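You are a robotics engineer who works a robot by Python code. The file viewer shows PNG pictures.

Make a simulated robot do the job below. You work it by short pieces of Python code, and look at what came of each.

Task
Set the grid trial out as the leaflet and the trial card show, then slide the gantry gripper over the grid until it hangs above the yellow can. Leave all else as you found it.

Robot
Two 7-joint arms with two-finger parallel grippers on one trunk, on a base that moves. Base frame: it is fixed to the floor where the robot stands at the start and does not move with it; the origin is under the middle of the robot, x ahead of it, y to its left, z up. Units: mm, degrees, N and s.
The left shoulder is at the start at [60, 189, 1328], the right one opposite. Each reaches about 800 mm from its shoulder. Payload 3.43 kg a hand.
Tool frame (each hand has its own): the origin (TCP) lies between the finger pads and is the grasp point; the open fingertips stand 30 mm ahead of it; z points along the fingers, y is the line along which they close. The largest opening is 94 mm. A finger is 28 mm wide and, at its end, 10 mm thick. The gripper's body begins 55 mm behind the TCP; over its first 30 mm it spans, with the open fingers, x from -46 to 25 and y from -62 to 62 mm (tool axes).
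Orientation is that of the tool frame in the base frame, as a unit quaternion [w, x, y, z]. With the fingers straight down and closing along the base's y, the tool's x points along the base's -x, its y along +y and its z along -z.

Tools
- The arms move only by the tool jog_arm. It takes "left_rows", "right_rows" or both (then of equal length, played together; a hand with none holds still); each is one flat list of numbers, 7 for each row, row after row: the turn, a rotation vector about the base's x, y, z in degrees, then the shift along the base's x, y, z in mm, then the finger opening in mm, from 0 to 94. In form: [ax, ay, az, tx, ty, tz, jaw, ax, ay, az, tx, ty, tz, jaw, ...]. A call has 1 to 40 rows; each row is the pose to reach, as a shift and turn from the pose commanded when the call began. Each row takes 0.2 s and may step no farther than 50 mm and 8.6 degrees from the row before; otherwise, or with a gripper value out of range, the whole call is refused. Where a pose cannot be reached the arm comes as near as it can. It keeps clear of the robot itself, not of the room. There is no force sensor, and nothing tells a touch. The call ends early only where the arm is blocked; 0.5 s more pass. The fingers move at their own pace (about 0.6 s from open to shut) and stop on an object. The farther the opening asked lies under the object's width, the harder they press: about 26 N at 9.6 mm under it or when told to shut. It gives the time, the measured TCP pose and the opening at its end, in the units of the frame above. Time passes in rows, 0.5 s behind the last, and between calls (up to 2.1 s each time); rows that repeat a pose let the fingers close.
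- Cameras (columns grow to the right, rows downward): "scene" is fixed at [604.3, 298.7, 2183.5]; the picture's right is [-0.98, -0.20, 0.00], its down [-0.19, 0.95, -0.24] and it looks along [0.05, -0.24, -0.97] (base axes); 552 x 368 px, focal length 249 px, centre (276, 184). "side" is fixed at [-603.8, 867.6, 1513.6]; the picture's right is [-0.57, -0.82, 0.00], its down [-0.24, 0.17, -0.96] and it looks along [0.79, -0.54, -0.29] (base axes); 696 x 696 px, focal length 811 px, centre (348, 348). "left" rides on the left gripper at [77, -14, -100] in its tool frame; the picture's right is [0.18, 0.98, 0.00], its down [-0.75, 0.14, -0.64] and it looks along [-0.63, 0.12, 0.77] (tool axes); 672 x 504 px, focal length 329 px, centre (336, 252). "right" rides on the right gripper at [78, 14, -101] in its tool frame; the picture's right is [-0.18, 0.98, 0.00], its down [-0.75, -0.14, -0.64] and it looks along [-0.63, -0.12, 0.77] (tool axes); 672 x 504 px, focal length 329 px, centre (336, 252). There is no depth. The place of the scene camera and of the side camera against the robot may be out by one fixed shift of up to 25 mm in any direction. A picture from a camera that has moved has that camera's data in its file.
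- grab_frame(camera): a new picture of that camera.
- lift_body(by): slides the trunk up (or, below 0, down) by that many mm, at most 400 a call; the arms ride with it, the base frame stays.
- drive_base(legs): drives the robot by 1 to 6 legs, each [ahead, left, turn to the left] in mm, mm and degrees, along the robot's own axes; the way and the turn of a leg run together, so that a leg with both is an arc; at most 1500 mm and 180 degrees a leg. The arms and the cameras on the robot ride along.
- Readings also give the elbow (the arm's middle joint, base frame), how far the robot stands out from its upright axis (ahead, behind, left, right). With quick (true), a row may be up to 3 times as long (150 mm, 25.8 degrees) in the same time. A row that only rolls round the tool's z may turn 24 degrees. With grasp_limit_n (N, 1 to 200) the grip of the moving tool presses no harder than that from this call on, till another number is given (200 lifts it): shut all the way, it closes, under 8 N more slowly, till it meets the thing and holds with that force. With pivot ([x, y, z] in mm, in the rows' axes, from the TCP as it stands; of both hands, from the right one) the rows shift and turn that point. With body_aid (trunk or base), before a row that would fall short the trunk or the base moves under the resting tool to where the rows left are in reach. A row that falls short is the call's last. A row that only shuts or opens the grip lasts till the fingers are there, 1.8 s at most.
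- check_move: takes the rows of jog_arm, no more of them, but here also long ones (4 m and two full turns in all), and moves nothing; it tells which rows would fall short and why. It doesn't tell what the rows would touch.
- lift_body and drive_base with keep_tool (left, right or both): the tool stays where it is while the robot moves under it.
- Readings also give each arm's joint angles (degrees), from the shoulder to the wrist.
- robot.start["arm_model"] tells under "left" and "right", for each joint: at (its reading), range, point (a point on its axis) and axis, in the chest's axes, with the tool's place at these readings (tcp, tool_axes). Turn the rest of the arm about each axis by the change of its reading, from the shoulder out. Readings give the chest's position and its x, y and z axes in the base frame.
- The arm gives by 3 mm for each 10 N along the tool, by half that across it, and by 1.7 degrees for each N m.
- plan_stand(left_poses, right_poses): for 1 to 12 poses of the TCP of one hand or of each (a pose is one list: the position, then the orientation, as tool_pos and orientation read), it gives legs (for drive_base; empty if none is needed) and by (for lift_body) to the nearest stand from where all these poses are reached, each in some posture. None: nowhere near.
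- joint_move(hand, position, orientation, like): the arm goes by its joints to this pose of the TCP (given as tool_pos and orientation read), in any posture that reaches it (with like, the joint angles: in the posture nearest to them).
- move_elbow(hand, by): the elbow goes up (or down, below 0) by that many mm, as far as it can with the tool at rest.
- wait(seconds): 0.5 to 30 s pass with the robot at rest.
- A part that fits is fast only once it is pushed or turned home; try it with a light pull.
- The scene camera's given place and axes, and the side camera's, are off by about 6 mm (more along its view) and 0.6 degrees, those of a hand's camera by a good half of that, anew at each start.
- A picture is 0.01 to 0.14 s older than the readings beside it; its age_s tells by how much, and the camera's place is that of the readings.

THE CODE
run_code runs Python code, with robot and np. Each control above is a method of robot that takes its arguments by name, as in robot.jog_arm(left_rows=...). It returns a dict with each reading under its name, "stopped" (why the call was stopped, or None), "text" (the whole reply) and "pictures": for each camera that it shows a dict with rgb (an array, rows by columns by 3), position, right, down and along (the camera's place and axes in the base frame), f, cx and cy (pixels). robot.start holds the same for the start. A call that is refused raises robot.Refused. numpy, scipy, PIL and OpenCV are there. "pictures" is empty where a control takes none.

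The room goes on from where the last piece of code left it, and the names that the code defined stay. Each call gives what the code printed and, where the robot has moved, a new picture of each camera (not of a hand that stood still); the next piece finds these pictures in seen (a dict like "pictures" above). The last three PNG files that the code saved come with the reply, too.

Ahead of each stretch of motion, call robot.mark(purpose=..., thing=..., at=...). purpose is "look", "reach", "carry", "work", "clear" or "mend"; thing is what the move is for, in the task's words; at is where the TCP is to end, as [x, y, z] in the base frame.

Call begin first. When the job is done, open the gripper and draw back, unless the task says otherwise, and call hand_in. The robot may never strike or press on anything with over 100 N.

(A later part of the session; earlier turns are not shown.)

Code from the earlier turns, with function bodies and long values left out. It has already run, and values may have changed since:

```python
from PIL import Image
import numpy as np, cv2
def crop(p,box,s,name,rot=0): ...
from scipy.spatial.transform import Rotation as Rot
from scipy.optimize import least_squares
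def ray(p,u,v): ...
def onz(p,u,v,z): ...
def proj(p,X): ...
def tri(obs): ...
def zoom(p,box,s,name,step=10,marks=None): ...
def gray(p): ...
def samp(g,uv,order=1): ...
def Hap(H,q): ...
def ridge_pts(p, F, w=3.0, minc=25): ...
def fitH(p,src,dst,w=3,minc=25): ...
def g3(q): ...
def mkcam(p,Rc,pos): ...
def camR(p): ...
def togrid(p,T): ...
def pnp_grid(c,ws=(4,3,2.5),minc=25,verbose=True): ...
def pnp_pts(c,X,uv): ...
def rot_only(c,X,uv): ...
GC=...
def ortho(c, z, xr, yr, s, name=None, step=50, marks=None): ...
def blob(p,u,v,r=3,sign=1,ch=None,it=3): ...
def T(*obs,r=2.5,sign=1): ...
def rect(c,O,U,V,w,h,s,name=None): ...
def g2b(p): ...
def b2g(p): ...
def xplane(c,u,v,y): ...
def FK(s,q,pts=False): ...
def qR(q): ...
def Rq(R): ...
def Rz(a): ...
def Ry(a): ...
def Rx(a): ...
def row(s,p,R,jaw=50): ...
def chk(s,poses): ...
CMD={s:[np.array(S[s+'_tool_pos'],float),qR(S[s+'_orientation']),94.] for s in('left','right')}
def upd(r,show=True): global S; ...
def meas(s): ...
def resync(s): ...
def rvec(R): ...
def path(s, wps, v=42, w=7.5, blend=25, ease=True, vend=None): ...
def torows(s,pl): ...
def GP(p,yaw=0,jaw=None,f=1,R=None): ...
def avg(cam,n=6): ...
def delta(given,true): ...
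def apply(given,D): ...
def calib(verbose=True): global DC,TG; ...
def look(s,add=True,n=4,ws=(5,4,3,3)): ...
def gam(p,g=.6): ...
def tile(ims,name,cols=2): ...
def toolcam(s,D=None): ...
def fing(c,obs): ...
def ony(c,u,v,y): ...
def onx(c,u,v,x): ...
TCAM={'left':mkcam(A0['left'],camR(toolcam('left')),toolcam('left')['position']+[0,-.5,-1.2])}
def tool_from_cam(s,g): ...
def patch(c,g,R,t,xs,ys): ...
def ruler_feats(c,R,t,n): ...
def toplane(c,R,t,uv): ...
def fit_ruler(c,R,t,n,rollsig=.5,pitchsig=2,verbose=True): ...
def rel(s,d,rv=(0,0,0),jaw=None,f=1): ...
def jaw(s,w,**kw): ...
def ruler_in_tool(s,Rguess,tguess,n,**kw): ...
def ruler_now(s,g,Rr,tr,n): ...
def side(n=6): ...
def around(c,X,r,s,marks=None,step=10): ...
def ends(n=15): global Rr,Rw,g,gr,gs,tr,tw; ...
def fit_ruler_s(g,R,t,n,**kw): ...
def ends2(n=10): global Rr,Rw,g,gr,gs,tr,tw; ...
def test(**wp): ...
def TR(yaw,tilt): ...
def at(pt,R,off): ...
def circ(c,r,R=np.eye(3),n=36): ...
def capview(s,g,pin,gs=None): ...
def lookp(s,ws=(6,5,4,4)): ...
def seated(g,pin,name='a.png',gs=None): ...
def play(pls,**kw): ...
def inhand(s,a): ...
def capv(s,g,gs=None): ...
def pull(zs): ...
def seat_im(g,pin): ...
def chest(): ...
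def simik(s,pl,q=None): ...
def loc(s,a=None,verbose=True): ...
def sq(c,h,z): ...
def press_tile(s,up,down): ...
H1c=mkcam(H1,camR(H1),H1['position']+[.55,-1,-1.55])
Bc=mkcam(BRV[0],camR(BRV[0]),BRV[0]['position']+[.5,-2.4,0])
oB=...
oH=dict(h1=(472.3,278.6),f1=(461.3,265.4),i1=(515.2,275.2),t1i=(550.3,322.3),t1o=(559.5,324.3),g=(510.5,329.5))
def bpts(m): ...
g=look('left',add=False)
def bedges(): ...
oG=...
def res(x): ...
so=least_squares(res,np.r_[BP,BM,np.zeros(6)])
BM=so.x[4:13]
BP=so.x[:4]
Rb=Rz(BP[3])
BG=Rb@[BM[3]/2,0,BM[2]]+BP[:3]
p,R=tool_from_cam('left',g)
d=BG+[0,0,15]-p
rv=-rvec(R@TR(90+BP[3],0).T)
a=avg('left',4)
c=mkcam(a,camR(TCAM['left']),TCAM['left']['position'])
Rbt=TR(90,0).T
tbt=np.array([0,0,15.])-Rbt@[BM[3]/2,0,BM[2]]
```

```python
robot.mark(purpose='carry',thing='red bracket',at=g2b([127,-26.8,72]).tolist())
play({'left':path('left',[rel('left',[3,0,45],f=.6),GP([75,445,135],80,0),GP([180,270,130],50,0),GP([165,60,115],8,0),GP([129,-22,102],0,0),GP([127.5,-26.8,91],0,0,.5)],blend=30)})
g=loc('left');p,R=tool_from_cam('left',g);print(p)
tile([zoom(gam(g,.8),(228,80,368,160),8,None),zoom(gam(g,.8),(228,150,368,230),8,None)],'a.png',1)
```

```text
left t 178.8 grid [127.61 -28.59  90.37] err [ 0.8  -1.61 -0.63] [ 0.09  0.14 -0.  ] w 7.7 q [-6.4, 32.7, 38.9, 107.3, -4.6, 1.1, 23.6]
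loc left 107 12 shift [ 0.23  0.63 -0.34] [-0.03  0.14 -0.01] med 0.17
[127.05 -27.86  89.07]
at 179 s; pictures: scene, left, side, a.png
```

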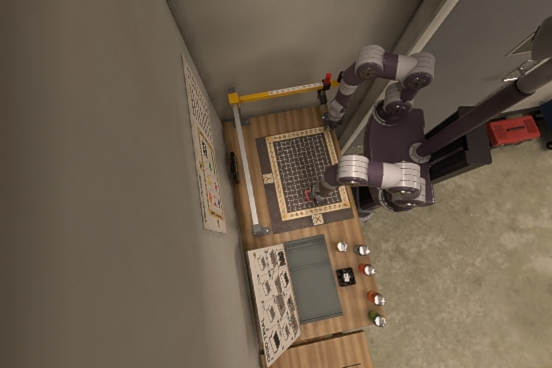

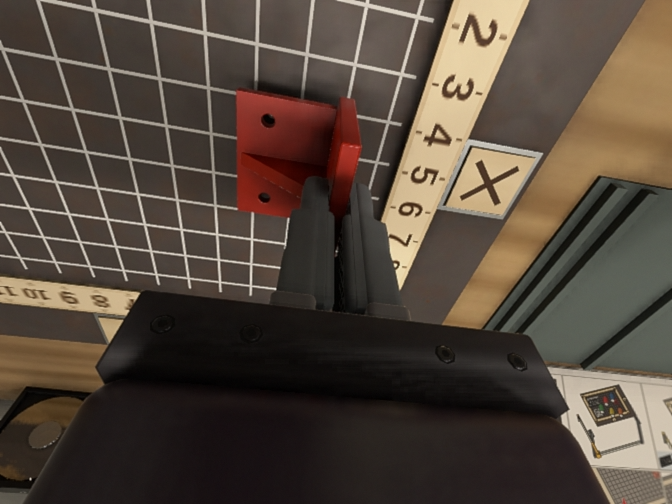

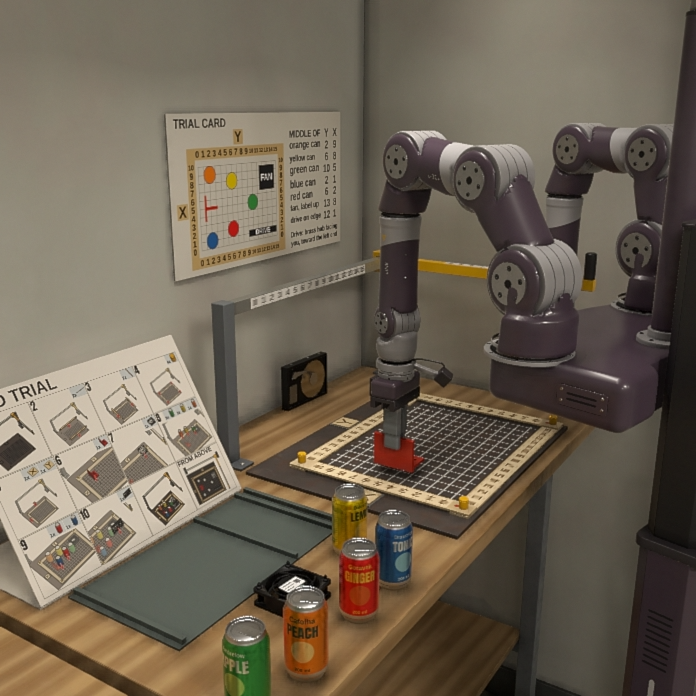

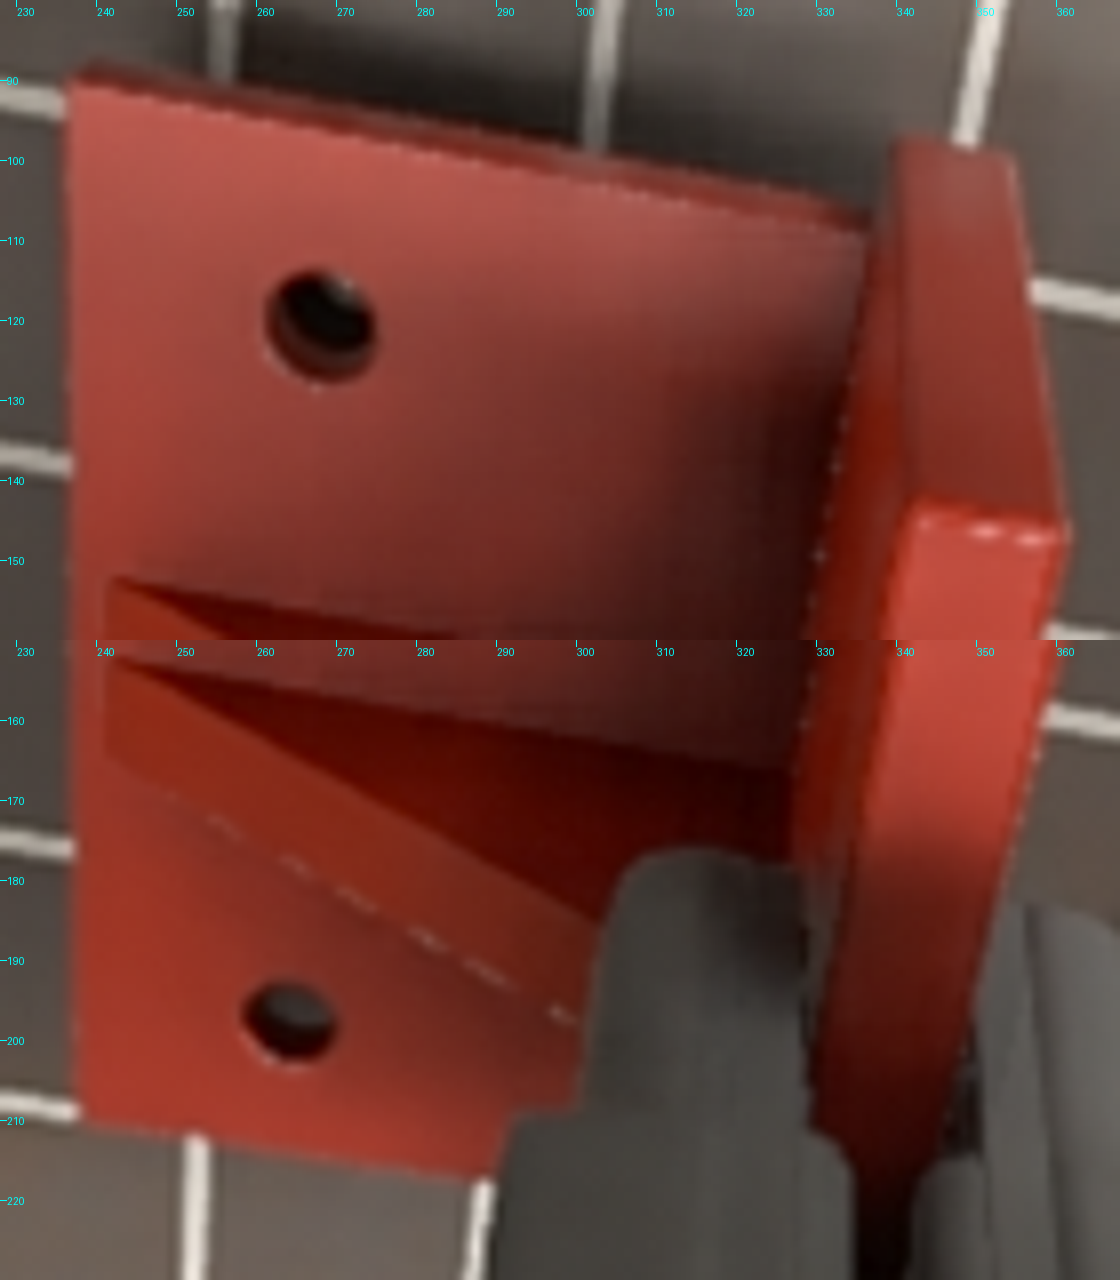

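```python
oI=dict(h1=(268.2,120.7),h2=(264.3,197.6),f1=(236.2,90.3),f2=(237.2,209.6),t1i=(341.8,143.3),t1o=(361.4,146.0),b1=(354.3,99.3),i1=(336.6,109.2))
c=mkcam(g,camR(TCAM['left']),TCAM['left']['position']);P_=bpts(BM)
def res(x):
    R_=Rot.from_rotvec(np.radians(x[3:])).as_matrix()@Rbt
    return np.concatenate([(proj(c,R_@P_[k]+x[:3])-v)*(3 if k[0]=='h' else 1) for k,v in oI.items()]+[x[3:]/.4])
so=least_squares(res,np.r_[tbt,0,0,0]);print(so.x,so.fun.round(1));RBT=Rot.from_rotvec(np.radians(so.x[3:])).as_matrix()@Rbt;TBT=so.x[:3]
def brk(g):
    p,R=tool_from_cam('left',g);h=[p+R@(RBT@P_[k]+TBT) for k in('h1','h2')];print('tool',p,'holes',*h,'rot',rvec(R@RBT@Rz(90)));return p,h
p,h=brk(g);gs=side()
around(gs,[127,-50,25],40,12,np.r_[(bedges()@RBT.T+TBT)@tool_from_cam('left',g)[1].T+p]).save('a.png')
```

```text
[-1.22  3.53 72.06  0.15  0.08  0.05] [-0.3  0.  -0.  -0.1  0.1 -0.2  0.4  0.4 -0.1 -0.5 -0.2  0.3 -0.5  0.2  1.4  0.3  0.4  0.2  0.1]
tool [127.05 -27.86  89.07] holes [105.11 -65.74  22.68] [151.11 -65.72  22.49] rot [-0.04  0.24  0.02]
at 179 s; pictures: a.png
```

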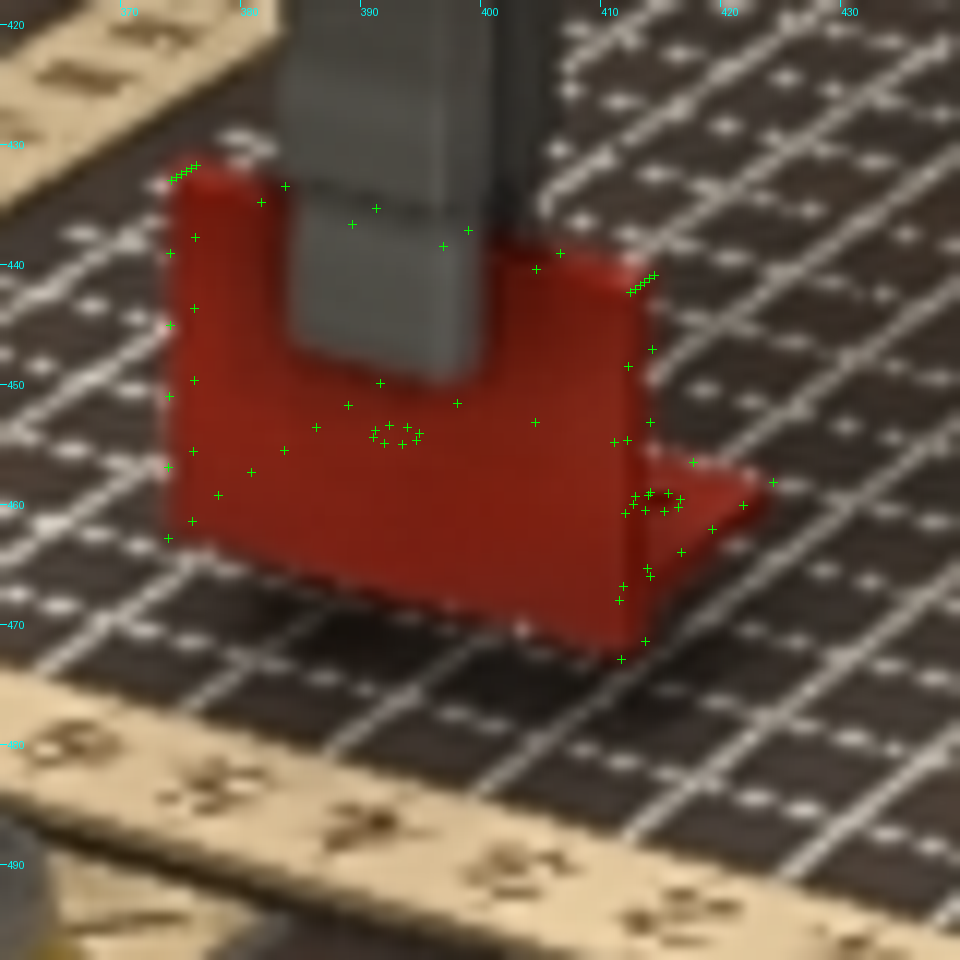

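```python
play({'left':path('left',[rel('left',[-1.0,.9,-2],[0,-.15,0],f=.05),rel('left',[-1.0,.9,-5.5],[0,-.15,0],f=.08)])})
g=loc('left');p,h=brk(g)
zoom(gam(g,.8),(228,80,368,220),7,'a.png',10,proj(c,np.r_[circ([BM[5],23,BM[4]],3.8,n=10),circ([BM[5],-23,BM[4]],3.8,n=10)]@RBT.T+TBT))
```

```text
left t 179.8 grid [126.79 -26.41  85.47] err [ 0.47 -0.35 -0.03] [ 0.05  0.16 -0.  ] w 7.7 q [-6.3, 31.7, 41.8, 105.5, -6.0, 1.0, 24.9]
loc left 109 11 shift [-0.26 -0.78  0.11] [0.07 0.11 0.01] med 0.18
tool [125.5  -26.59  85.4 ] holes [103.6  -64.46  18.98] [149.6  -64.45  18.83] rot [-0.03  0.19  0.01]
at 180 s; pictures: scene, left, side, a.png
```

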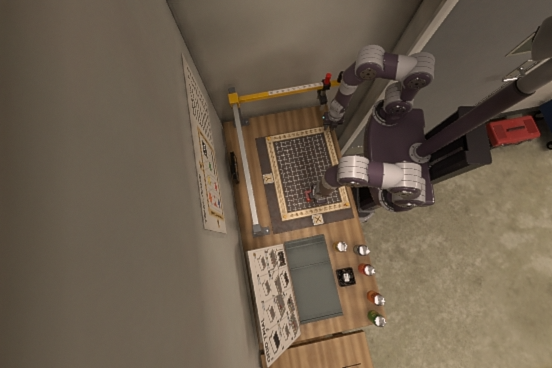

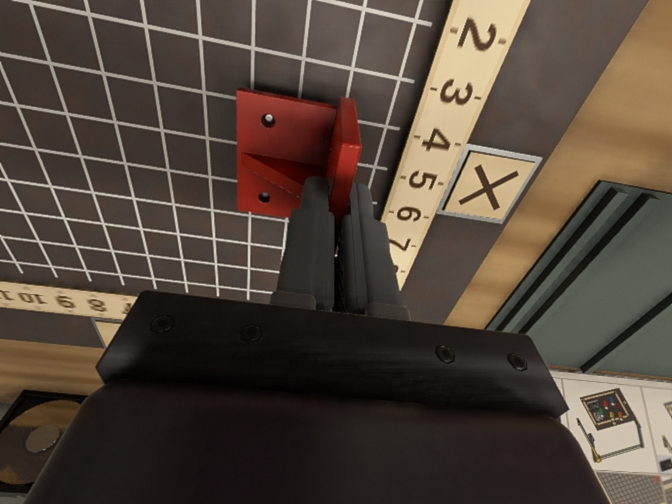

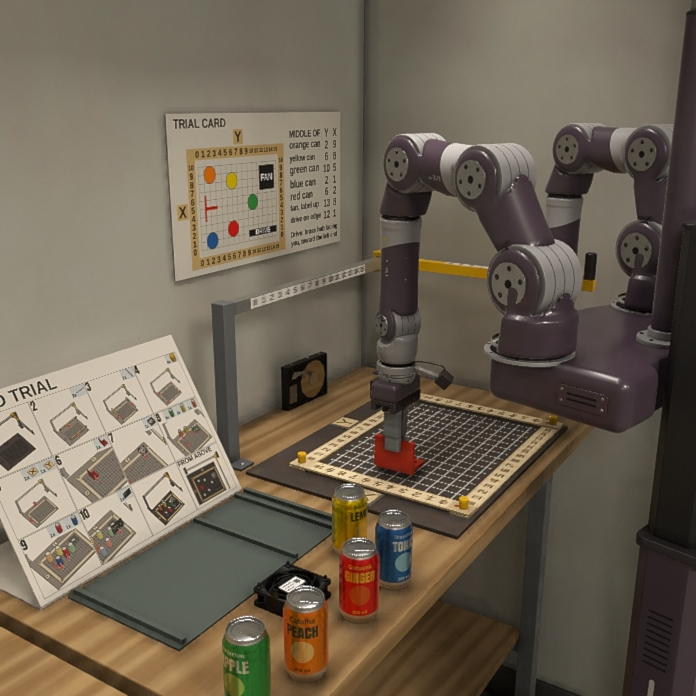

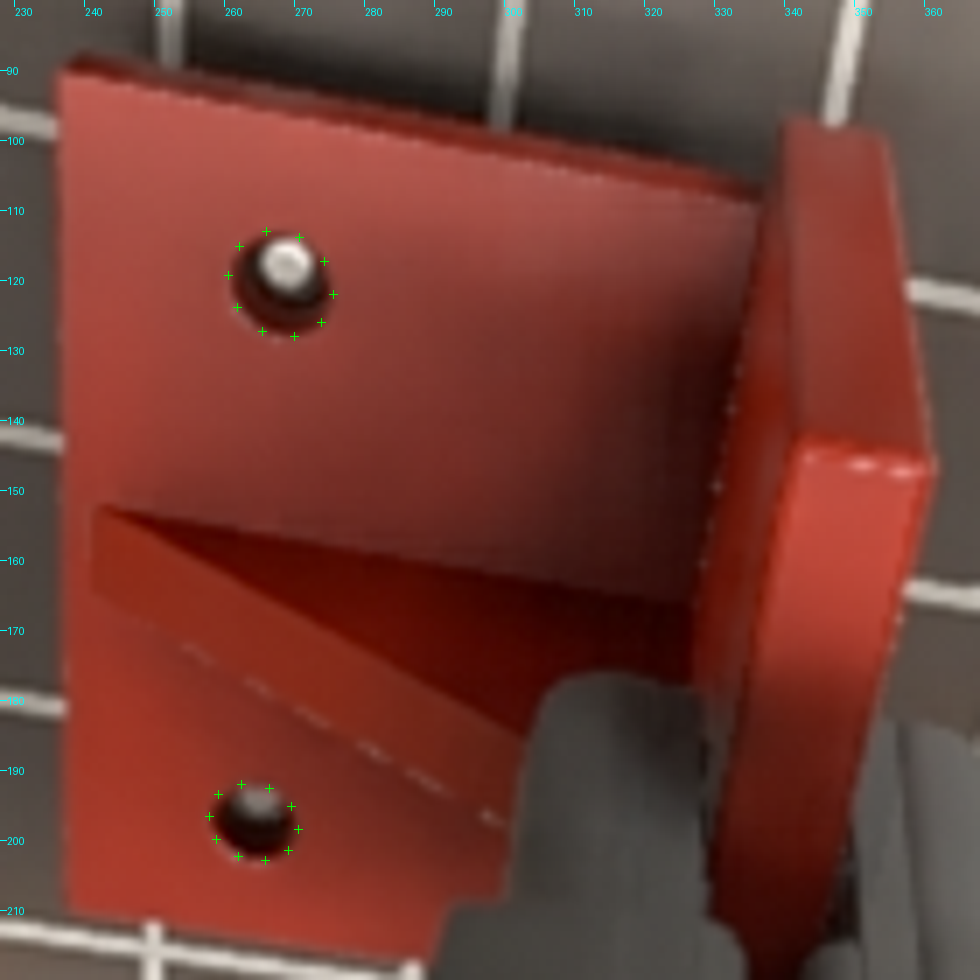

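```python
robot.mark(purpose='work',thing='red bracket',at=g2b([126,-26.8,72]).tolist())
play({'left':path('left',[rel('left',[.3,-.2,-2],f=.06),rel('left',[.3,-.2,-13.3],f=.12),rel('left',[.3,-.2,-17.8],f=.08)])})
g=loc('left');p,h=brk(g)
def brkim(g): return zoom(gam(g,.8),(228,75,368,220),6,None,10,proj(c,np.r_[circ([BM[5],23,BM[4]],3.8,n=10),circ([BM[5],-23,BM[4]],3.8,n=10),bedges()[:48]]@RBT.T+TBT))
im1=brkim(g);im1.save('a.png')
```

```text
left t 181.8 grid [125.41 -25.83  72.97] err [-1.39 -0.29  5.27] [ 0.19  0.07 -0.  ] w 7.7 q [-6.2, 32.3, 47.2, 99.8, -6.1, 0.7, 24.8]
loc left 101 12 shift [-0.62  0.14 -0.27] [0.   0.01 0.01] med 0.22
tool [125.66 -26.66  71.89] holes [103.9  -64.57   5.46] [149.9  -64.58   5.41] rot [-0.07  0.06 -0.01]
at 182 s; pictures: scene, left, side, a.png
```

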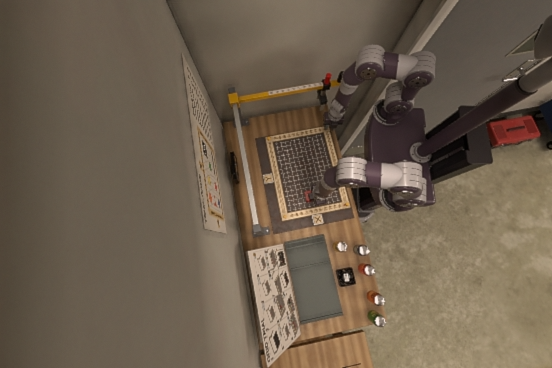

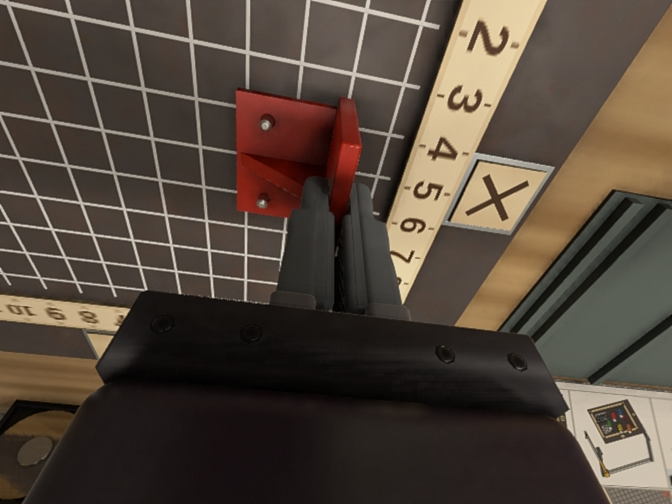

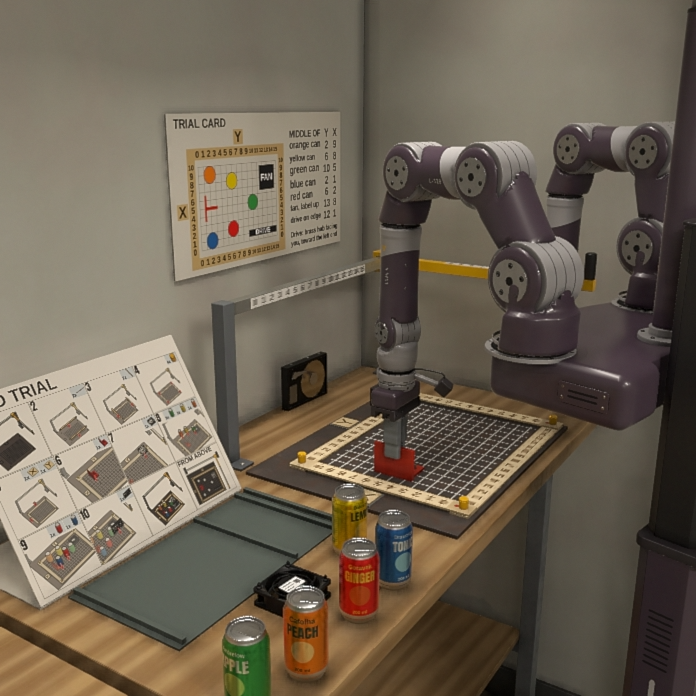

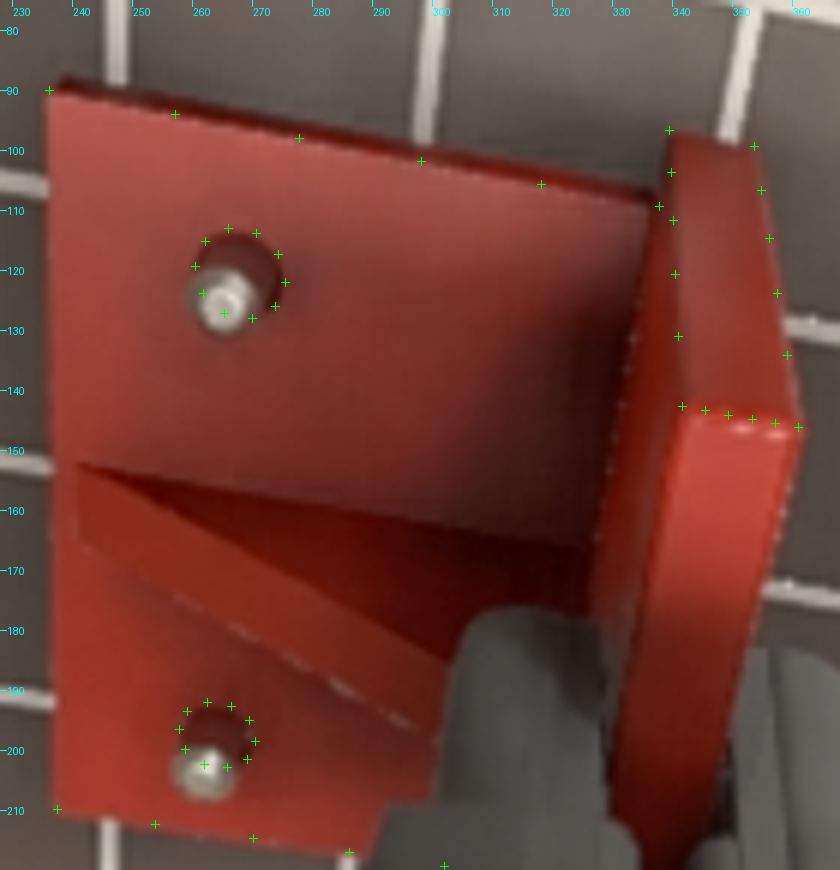

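```python
g=loc('left'); brk(g)
im1=brkim(g); im1.save('b0.png')
Image.fromarray(g['rgb']).save('l.png')
sd=side(); around(sd,[127,-50,30],40,10).save('s.png')
```

```text
loc left 101 11 shift [-0.62  0.14 -0.26] [0.   0.01 0.01] med 0.21
tool [125.66 -26.66  71.89] holes [103.9  -64.57   5.46] [149.9  -64.58   5.41] rot [-0.07  0.06 -0.01]
at 182 s; pictures: b0.png, l.png, s.png
```

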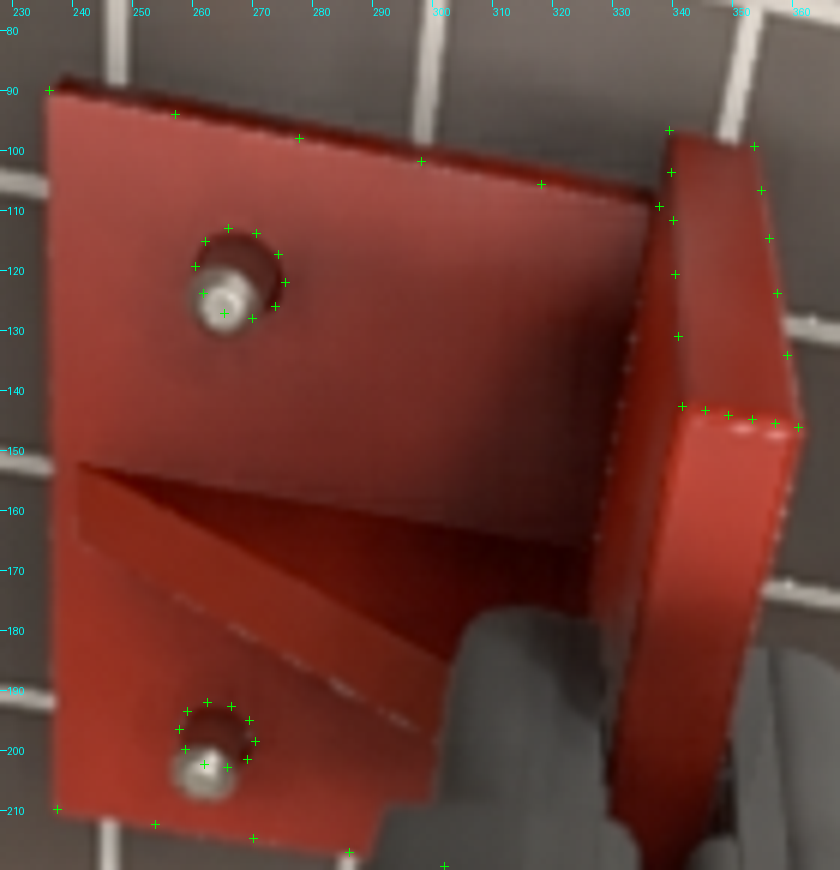

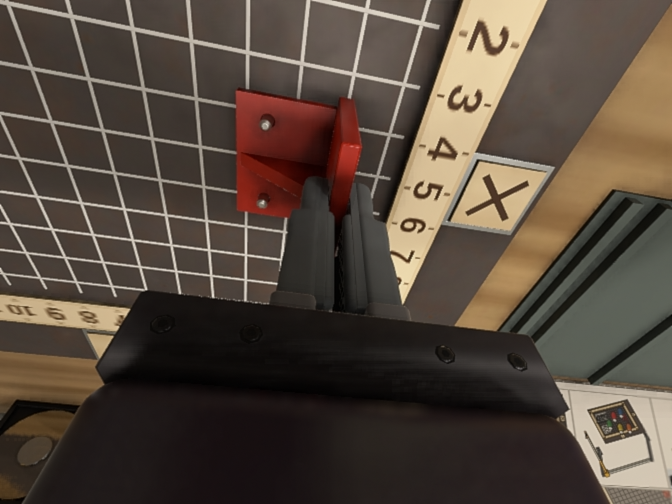

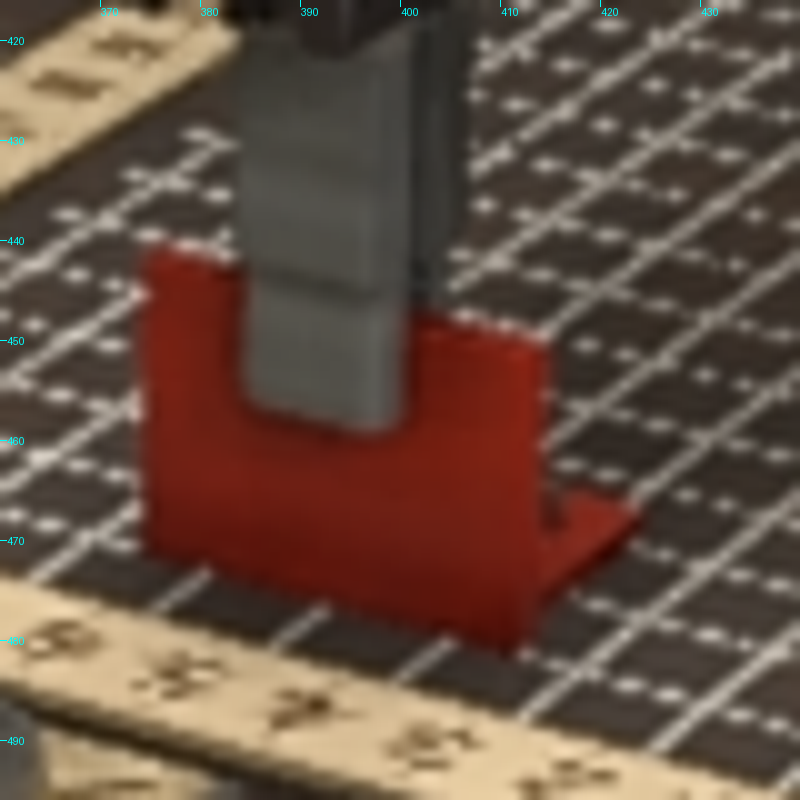

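```python
robot.mark(purpose="work",thing="red bracket",at=(CMD['left'][0]+[0,0,8]).tolist())
pull({'left':(2,4,4.5,4.5,5.5,7,8)})
g=loc('left'); brk(g)
brkim(g).save('b1.png')
sd=side(); around(sd,[127,-50,30],40,10).save('s.png')
```

```text
left t 183.6 grid [126.31 -27.29  77.67] err [ 0.01 -1.29  1.97] [ 0.05  0.16 -0.  ] w 8.1 q [-6.4, 31.1, 47.2, 100.6, -5.8, 1.0, 24.8]
loc left 108 12 shift [-0.9   0.59 -0.23] [ 0.05 -0.05  0.15] med 0.18
tool [125.03 -26.78  76.68] holes [103.25 -64.7   10.26] [149.25 -64.68  10.18] rot [-0.07  0.1   0.02]
at 184 s; pictures: scene, left, side, b1.png, s.png
```

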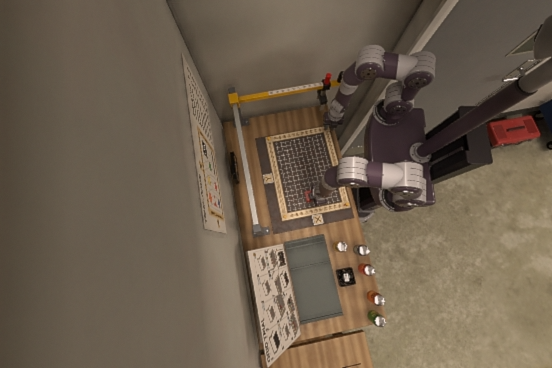

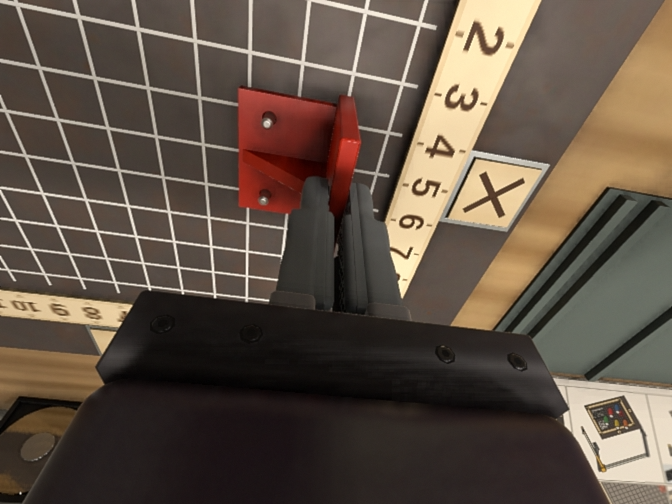

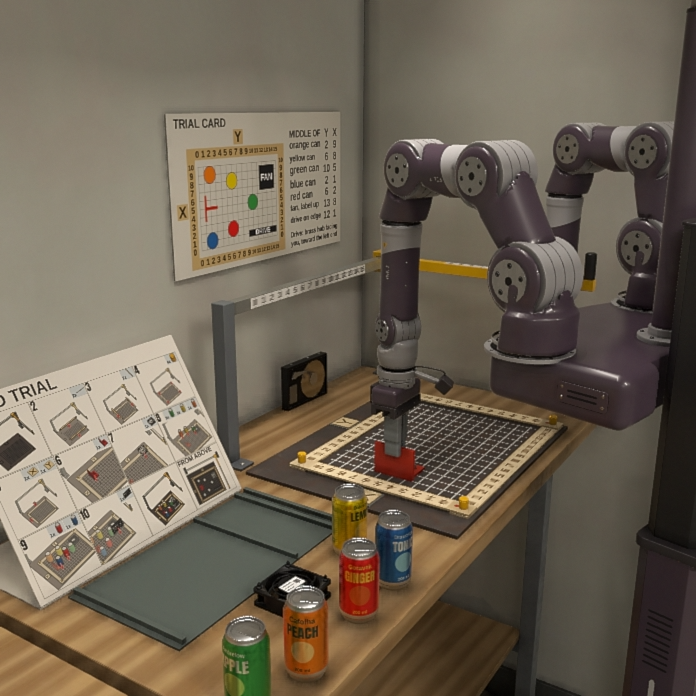

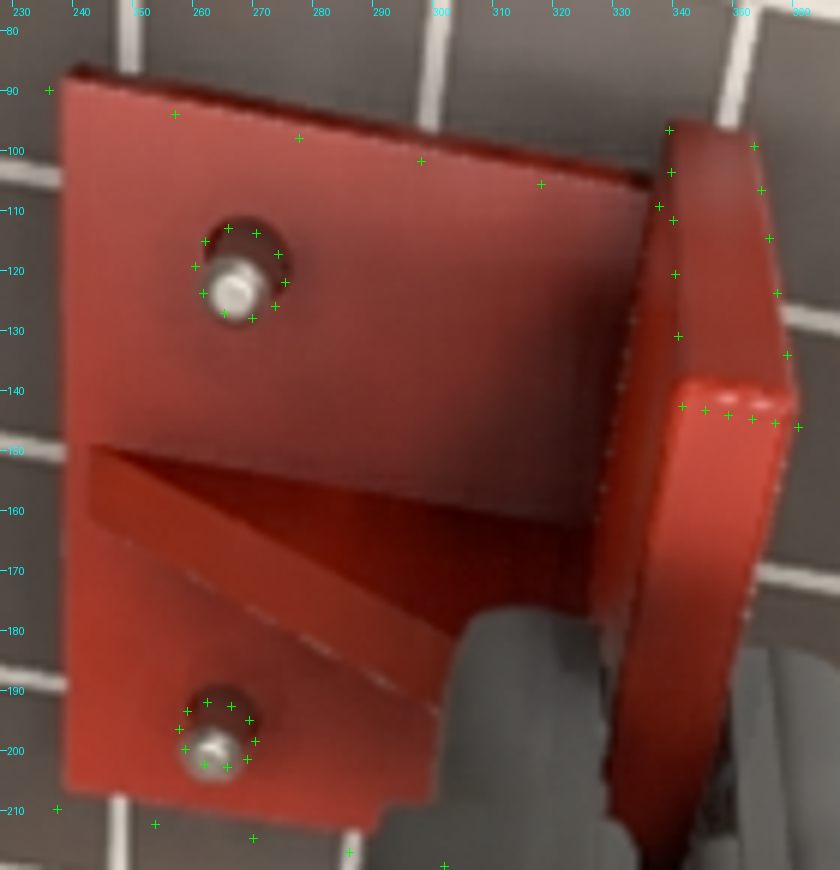

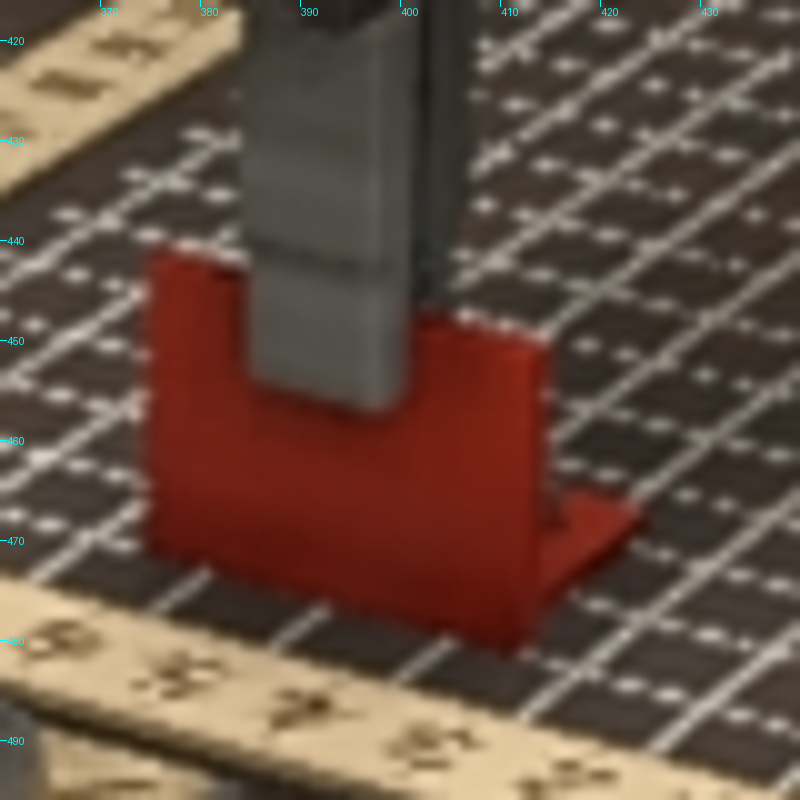

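```python
sd=side(10); sc=mkcam(avg('scene',10),camR(GC),GC['position'])
CAN0={'yellow':(61.5,226.2),'blue':(-35,261.4),'red':(-33.6,352),'orange':(-42.5,485),'green':(-20.3,567.7)}
def fanpts(c,yaw,z0,z1,h=40):
    o=[]
    for z in (z0,z1):
        for a in(-1,1):
            for b in(-1,1): o.append(Rz(yaw)@[a*h,b*h,0]+[c[0],c[1],z])
    return np.array(o)
m=fanpts((56,372),-2.5,-7.5,20)
i1=around(sd,[56,372,10],55,8,m); i2=around(sc,[56,372,10],22,20,m)
tile([i1,i2],'f.png')
print(test(left=[GP((126,-27,150),0,30),GP((56,372,150),0,94),GP((56,372,33),-2.5,94),GP((56,372,160),-2.5,94),GP((203,-330,160),0,94),GP((203,-330,40),0,94)]))
pl=path('left',[GP((126,-27,150),0,30),GP((56,372,150),0,94),GP((56,372,33),-2.5,94),GP((56,372,160),-2.5,94),GP((203,-330,160),0,94),GP((203,-330,40),0,94)])
print(simik('left',pl).round(0)[::2])
```

```text
every row is in reach
[[ -6.  30.  45. 103.  -3.   2.  22.   0.]
 [ -3.  19.  42. 112.  -0.   7.  16.   0.]
 [ 13.  16.  43. 116.  -0.   4.  -0.   0.]
 [ 32.  16.  43. 116.  -0.   4. -20.   0.]
 [ 50.  19.  41. 112.   0.   8. -37.   0.]
 [ 63.  25.  37. 103.   0.  15. -50.   0.]
 [ 69.  35.  34.  94.   0.  17. -57.   0.]
 [ 69.  46.  36.  86.   0.  12. -59.   0.]
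 [ 69.  36.  35.  93.   0.  17. -59.   0.]
 [ 65.  26.  35. 102.   0.  18. -55.   0.]
 [ 53.  19.  38. 111.   0.  11. -42.   0.]
 [ 36.  16.  41. 116.   0.   7. -26.   0.]
 [ 18.  15.  41. 117.  -0.   7.  -7.   0.]
 [  1.  18.  39. 113.  -0.  10.  11.   0.]
 [-13.  23.  36. 105.  -0.  16.  25.   0.]
 [-23.  31.  31.  94.  -0.  24.  35.   0.]
 [-30.  42.  24.  80.  -0.  34.  43.   0.]
 [-35.  57.  15.  62.  -0.  46.  48.   0.]
 [-36.  70.  13.  52.  -0.  45.  49.   0.]
 [-36.  78.  12.  46.  -0.  44.  49.   0.]]
at 184 s; pictures: scene, side, f.png
```

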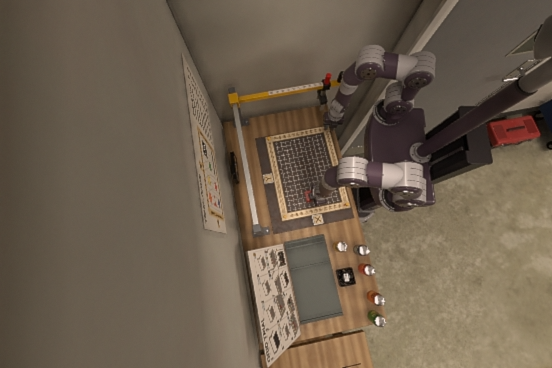

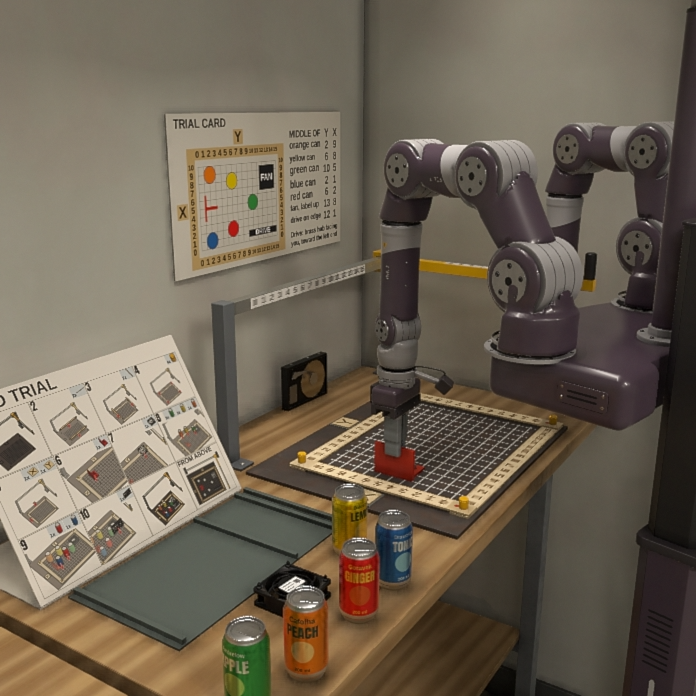

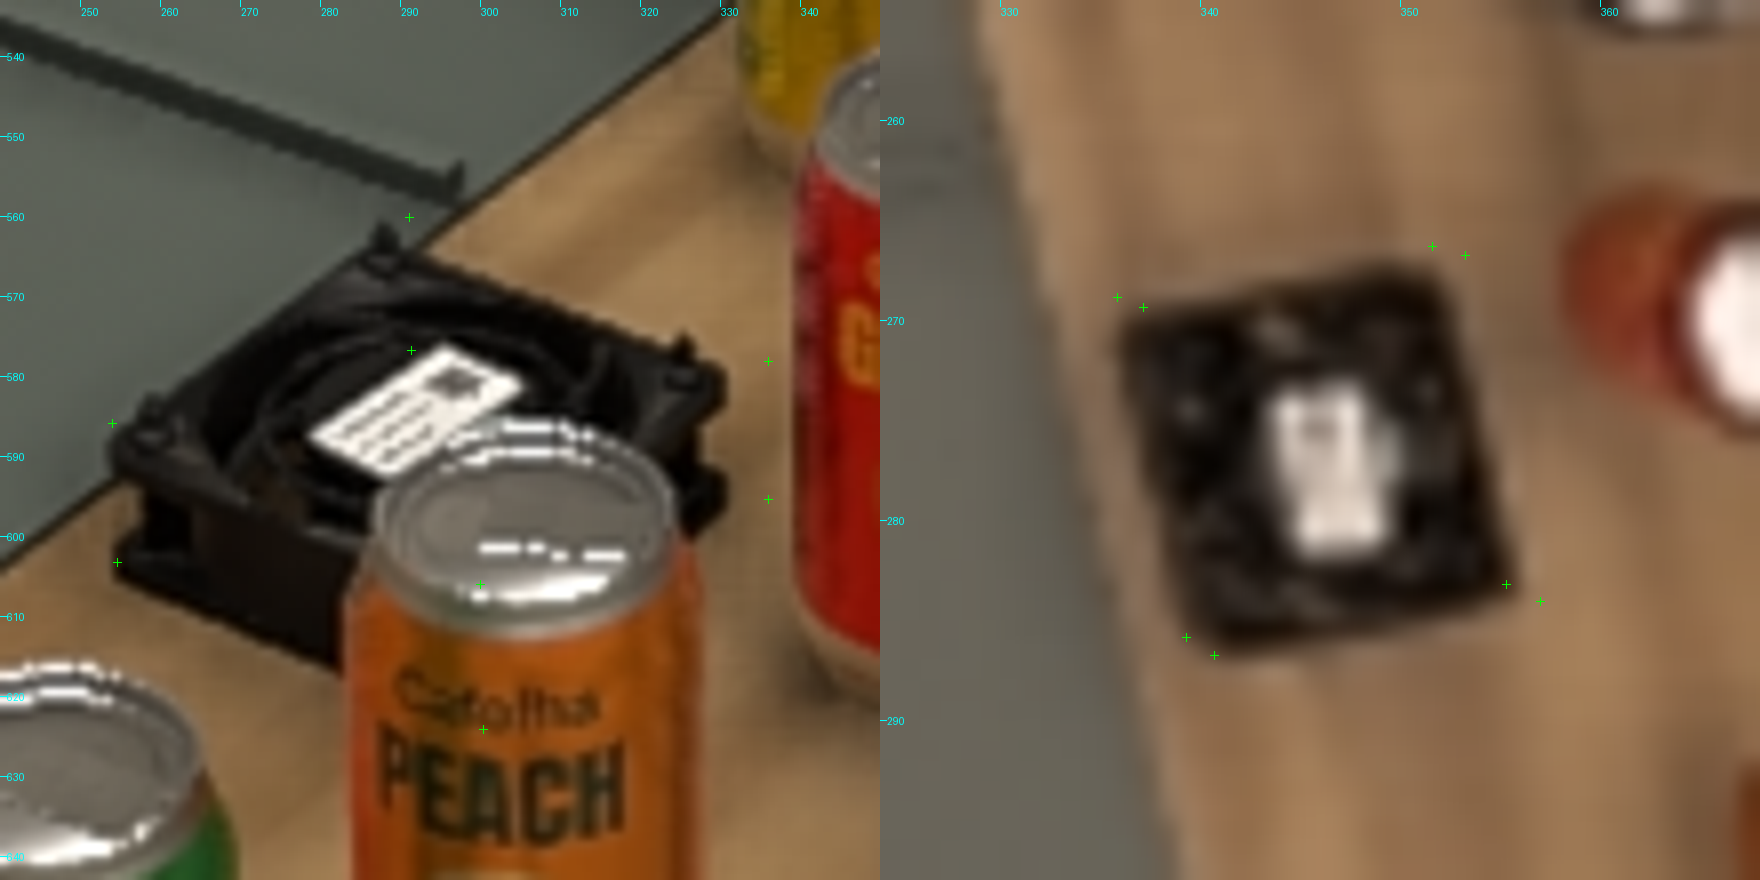

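```python
robot.mark(purpose="clear",thing="red bracket",at=g2b((126,-27,120)).tolist())
jaw('left',22,grasp_limit_n=200)
robot.mark(purpose="reach",thing="fan",at=g2b((56,375,33)).tolist())
play({'left':path('left',[GP((126.5,-26.5,110),0,24),GP((120,10,150),0,40),GP((58,330,150),-2,94),GP((56,375,135),-2,94)])})
g=look('left',add=False); gF1=g
Image.fromarray(gam(g,.7)['rgb']).save('l.png')
ortho(gam(g,.6),20,(0,115),(315,435),7,'o.png',step=10)
```

```text
left t 184.1 grid [126.03 -26.41  77.17] err [-0.59 -0.59  1.47] [ 0.05  0.16 -0.  ] w 22.0 q [-6.4, 31.5, 46.8, 100.4, -5.7, 1.2, 24.6]
left t 187.8 grid [ 55.71 374.33 136.87] err [-0.01 -0.73  1.87] [-0.14  0.09 -0.11] w 94.0 q [69.7, 31.6, 33.8, 94.6, 0.1, 20.1, -59.2]
at 188 s; pictures: scene, left, side, l.png, o.png
```

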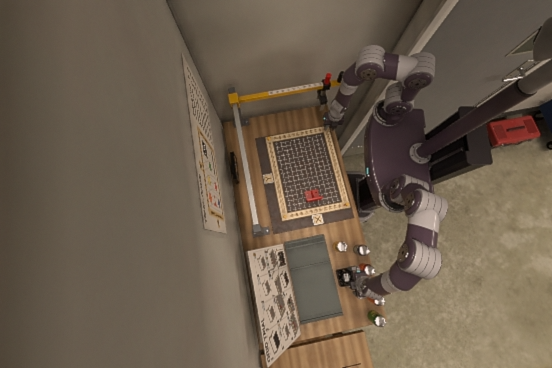

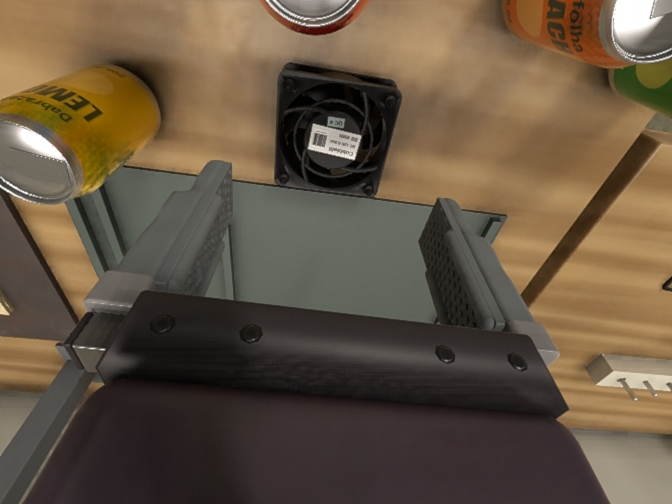

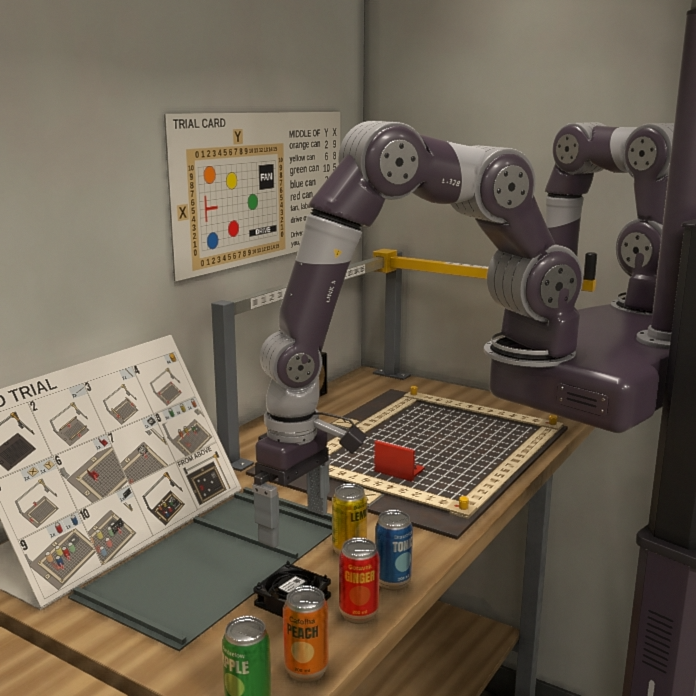

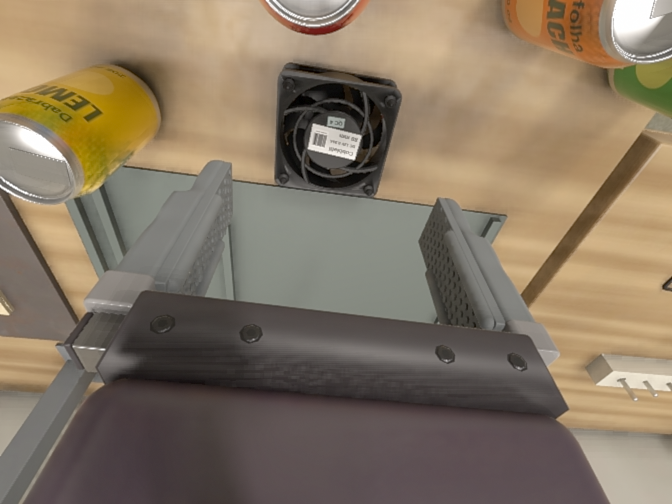

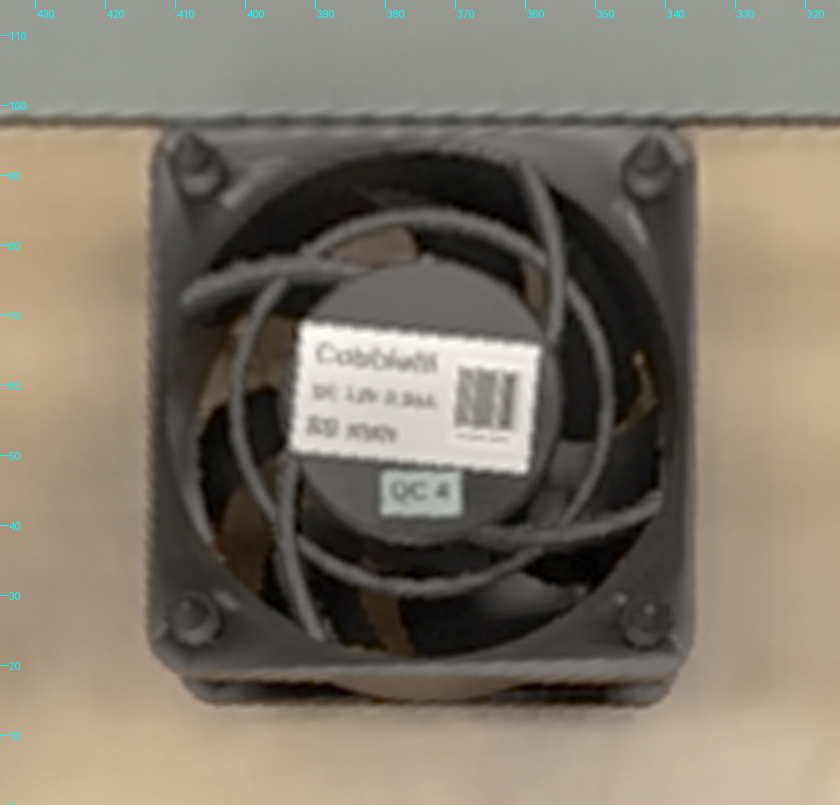

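```python
sd=side(8)
cp=g['position'];print(cp)
i1=around(gam(sd,.7),cp,40,10,np.array([cp,cp-[0,0,10],cp-[0,0,20],cp-[0,0,30]]))
i2=ortho(gam(g,.6),17.5,(5,115),(320,430),7,None,step=10,marks=fanpts((58.5,374.8),-.3,0,0)[:4])
tile([i1,i2],'f.png')
zoom(gam(sd,.7),(270,565,320,605),16,'s.png',5)
```

```text
[-29.28 363.78 241.81]
at 188 s; pictures: f.png, s.png
```

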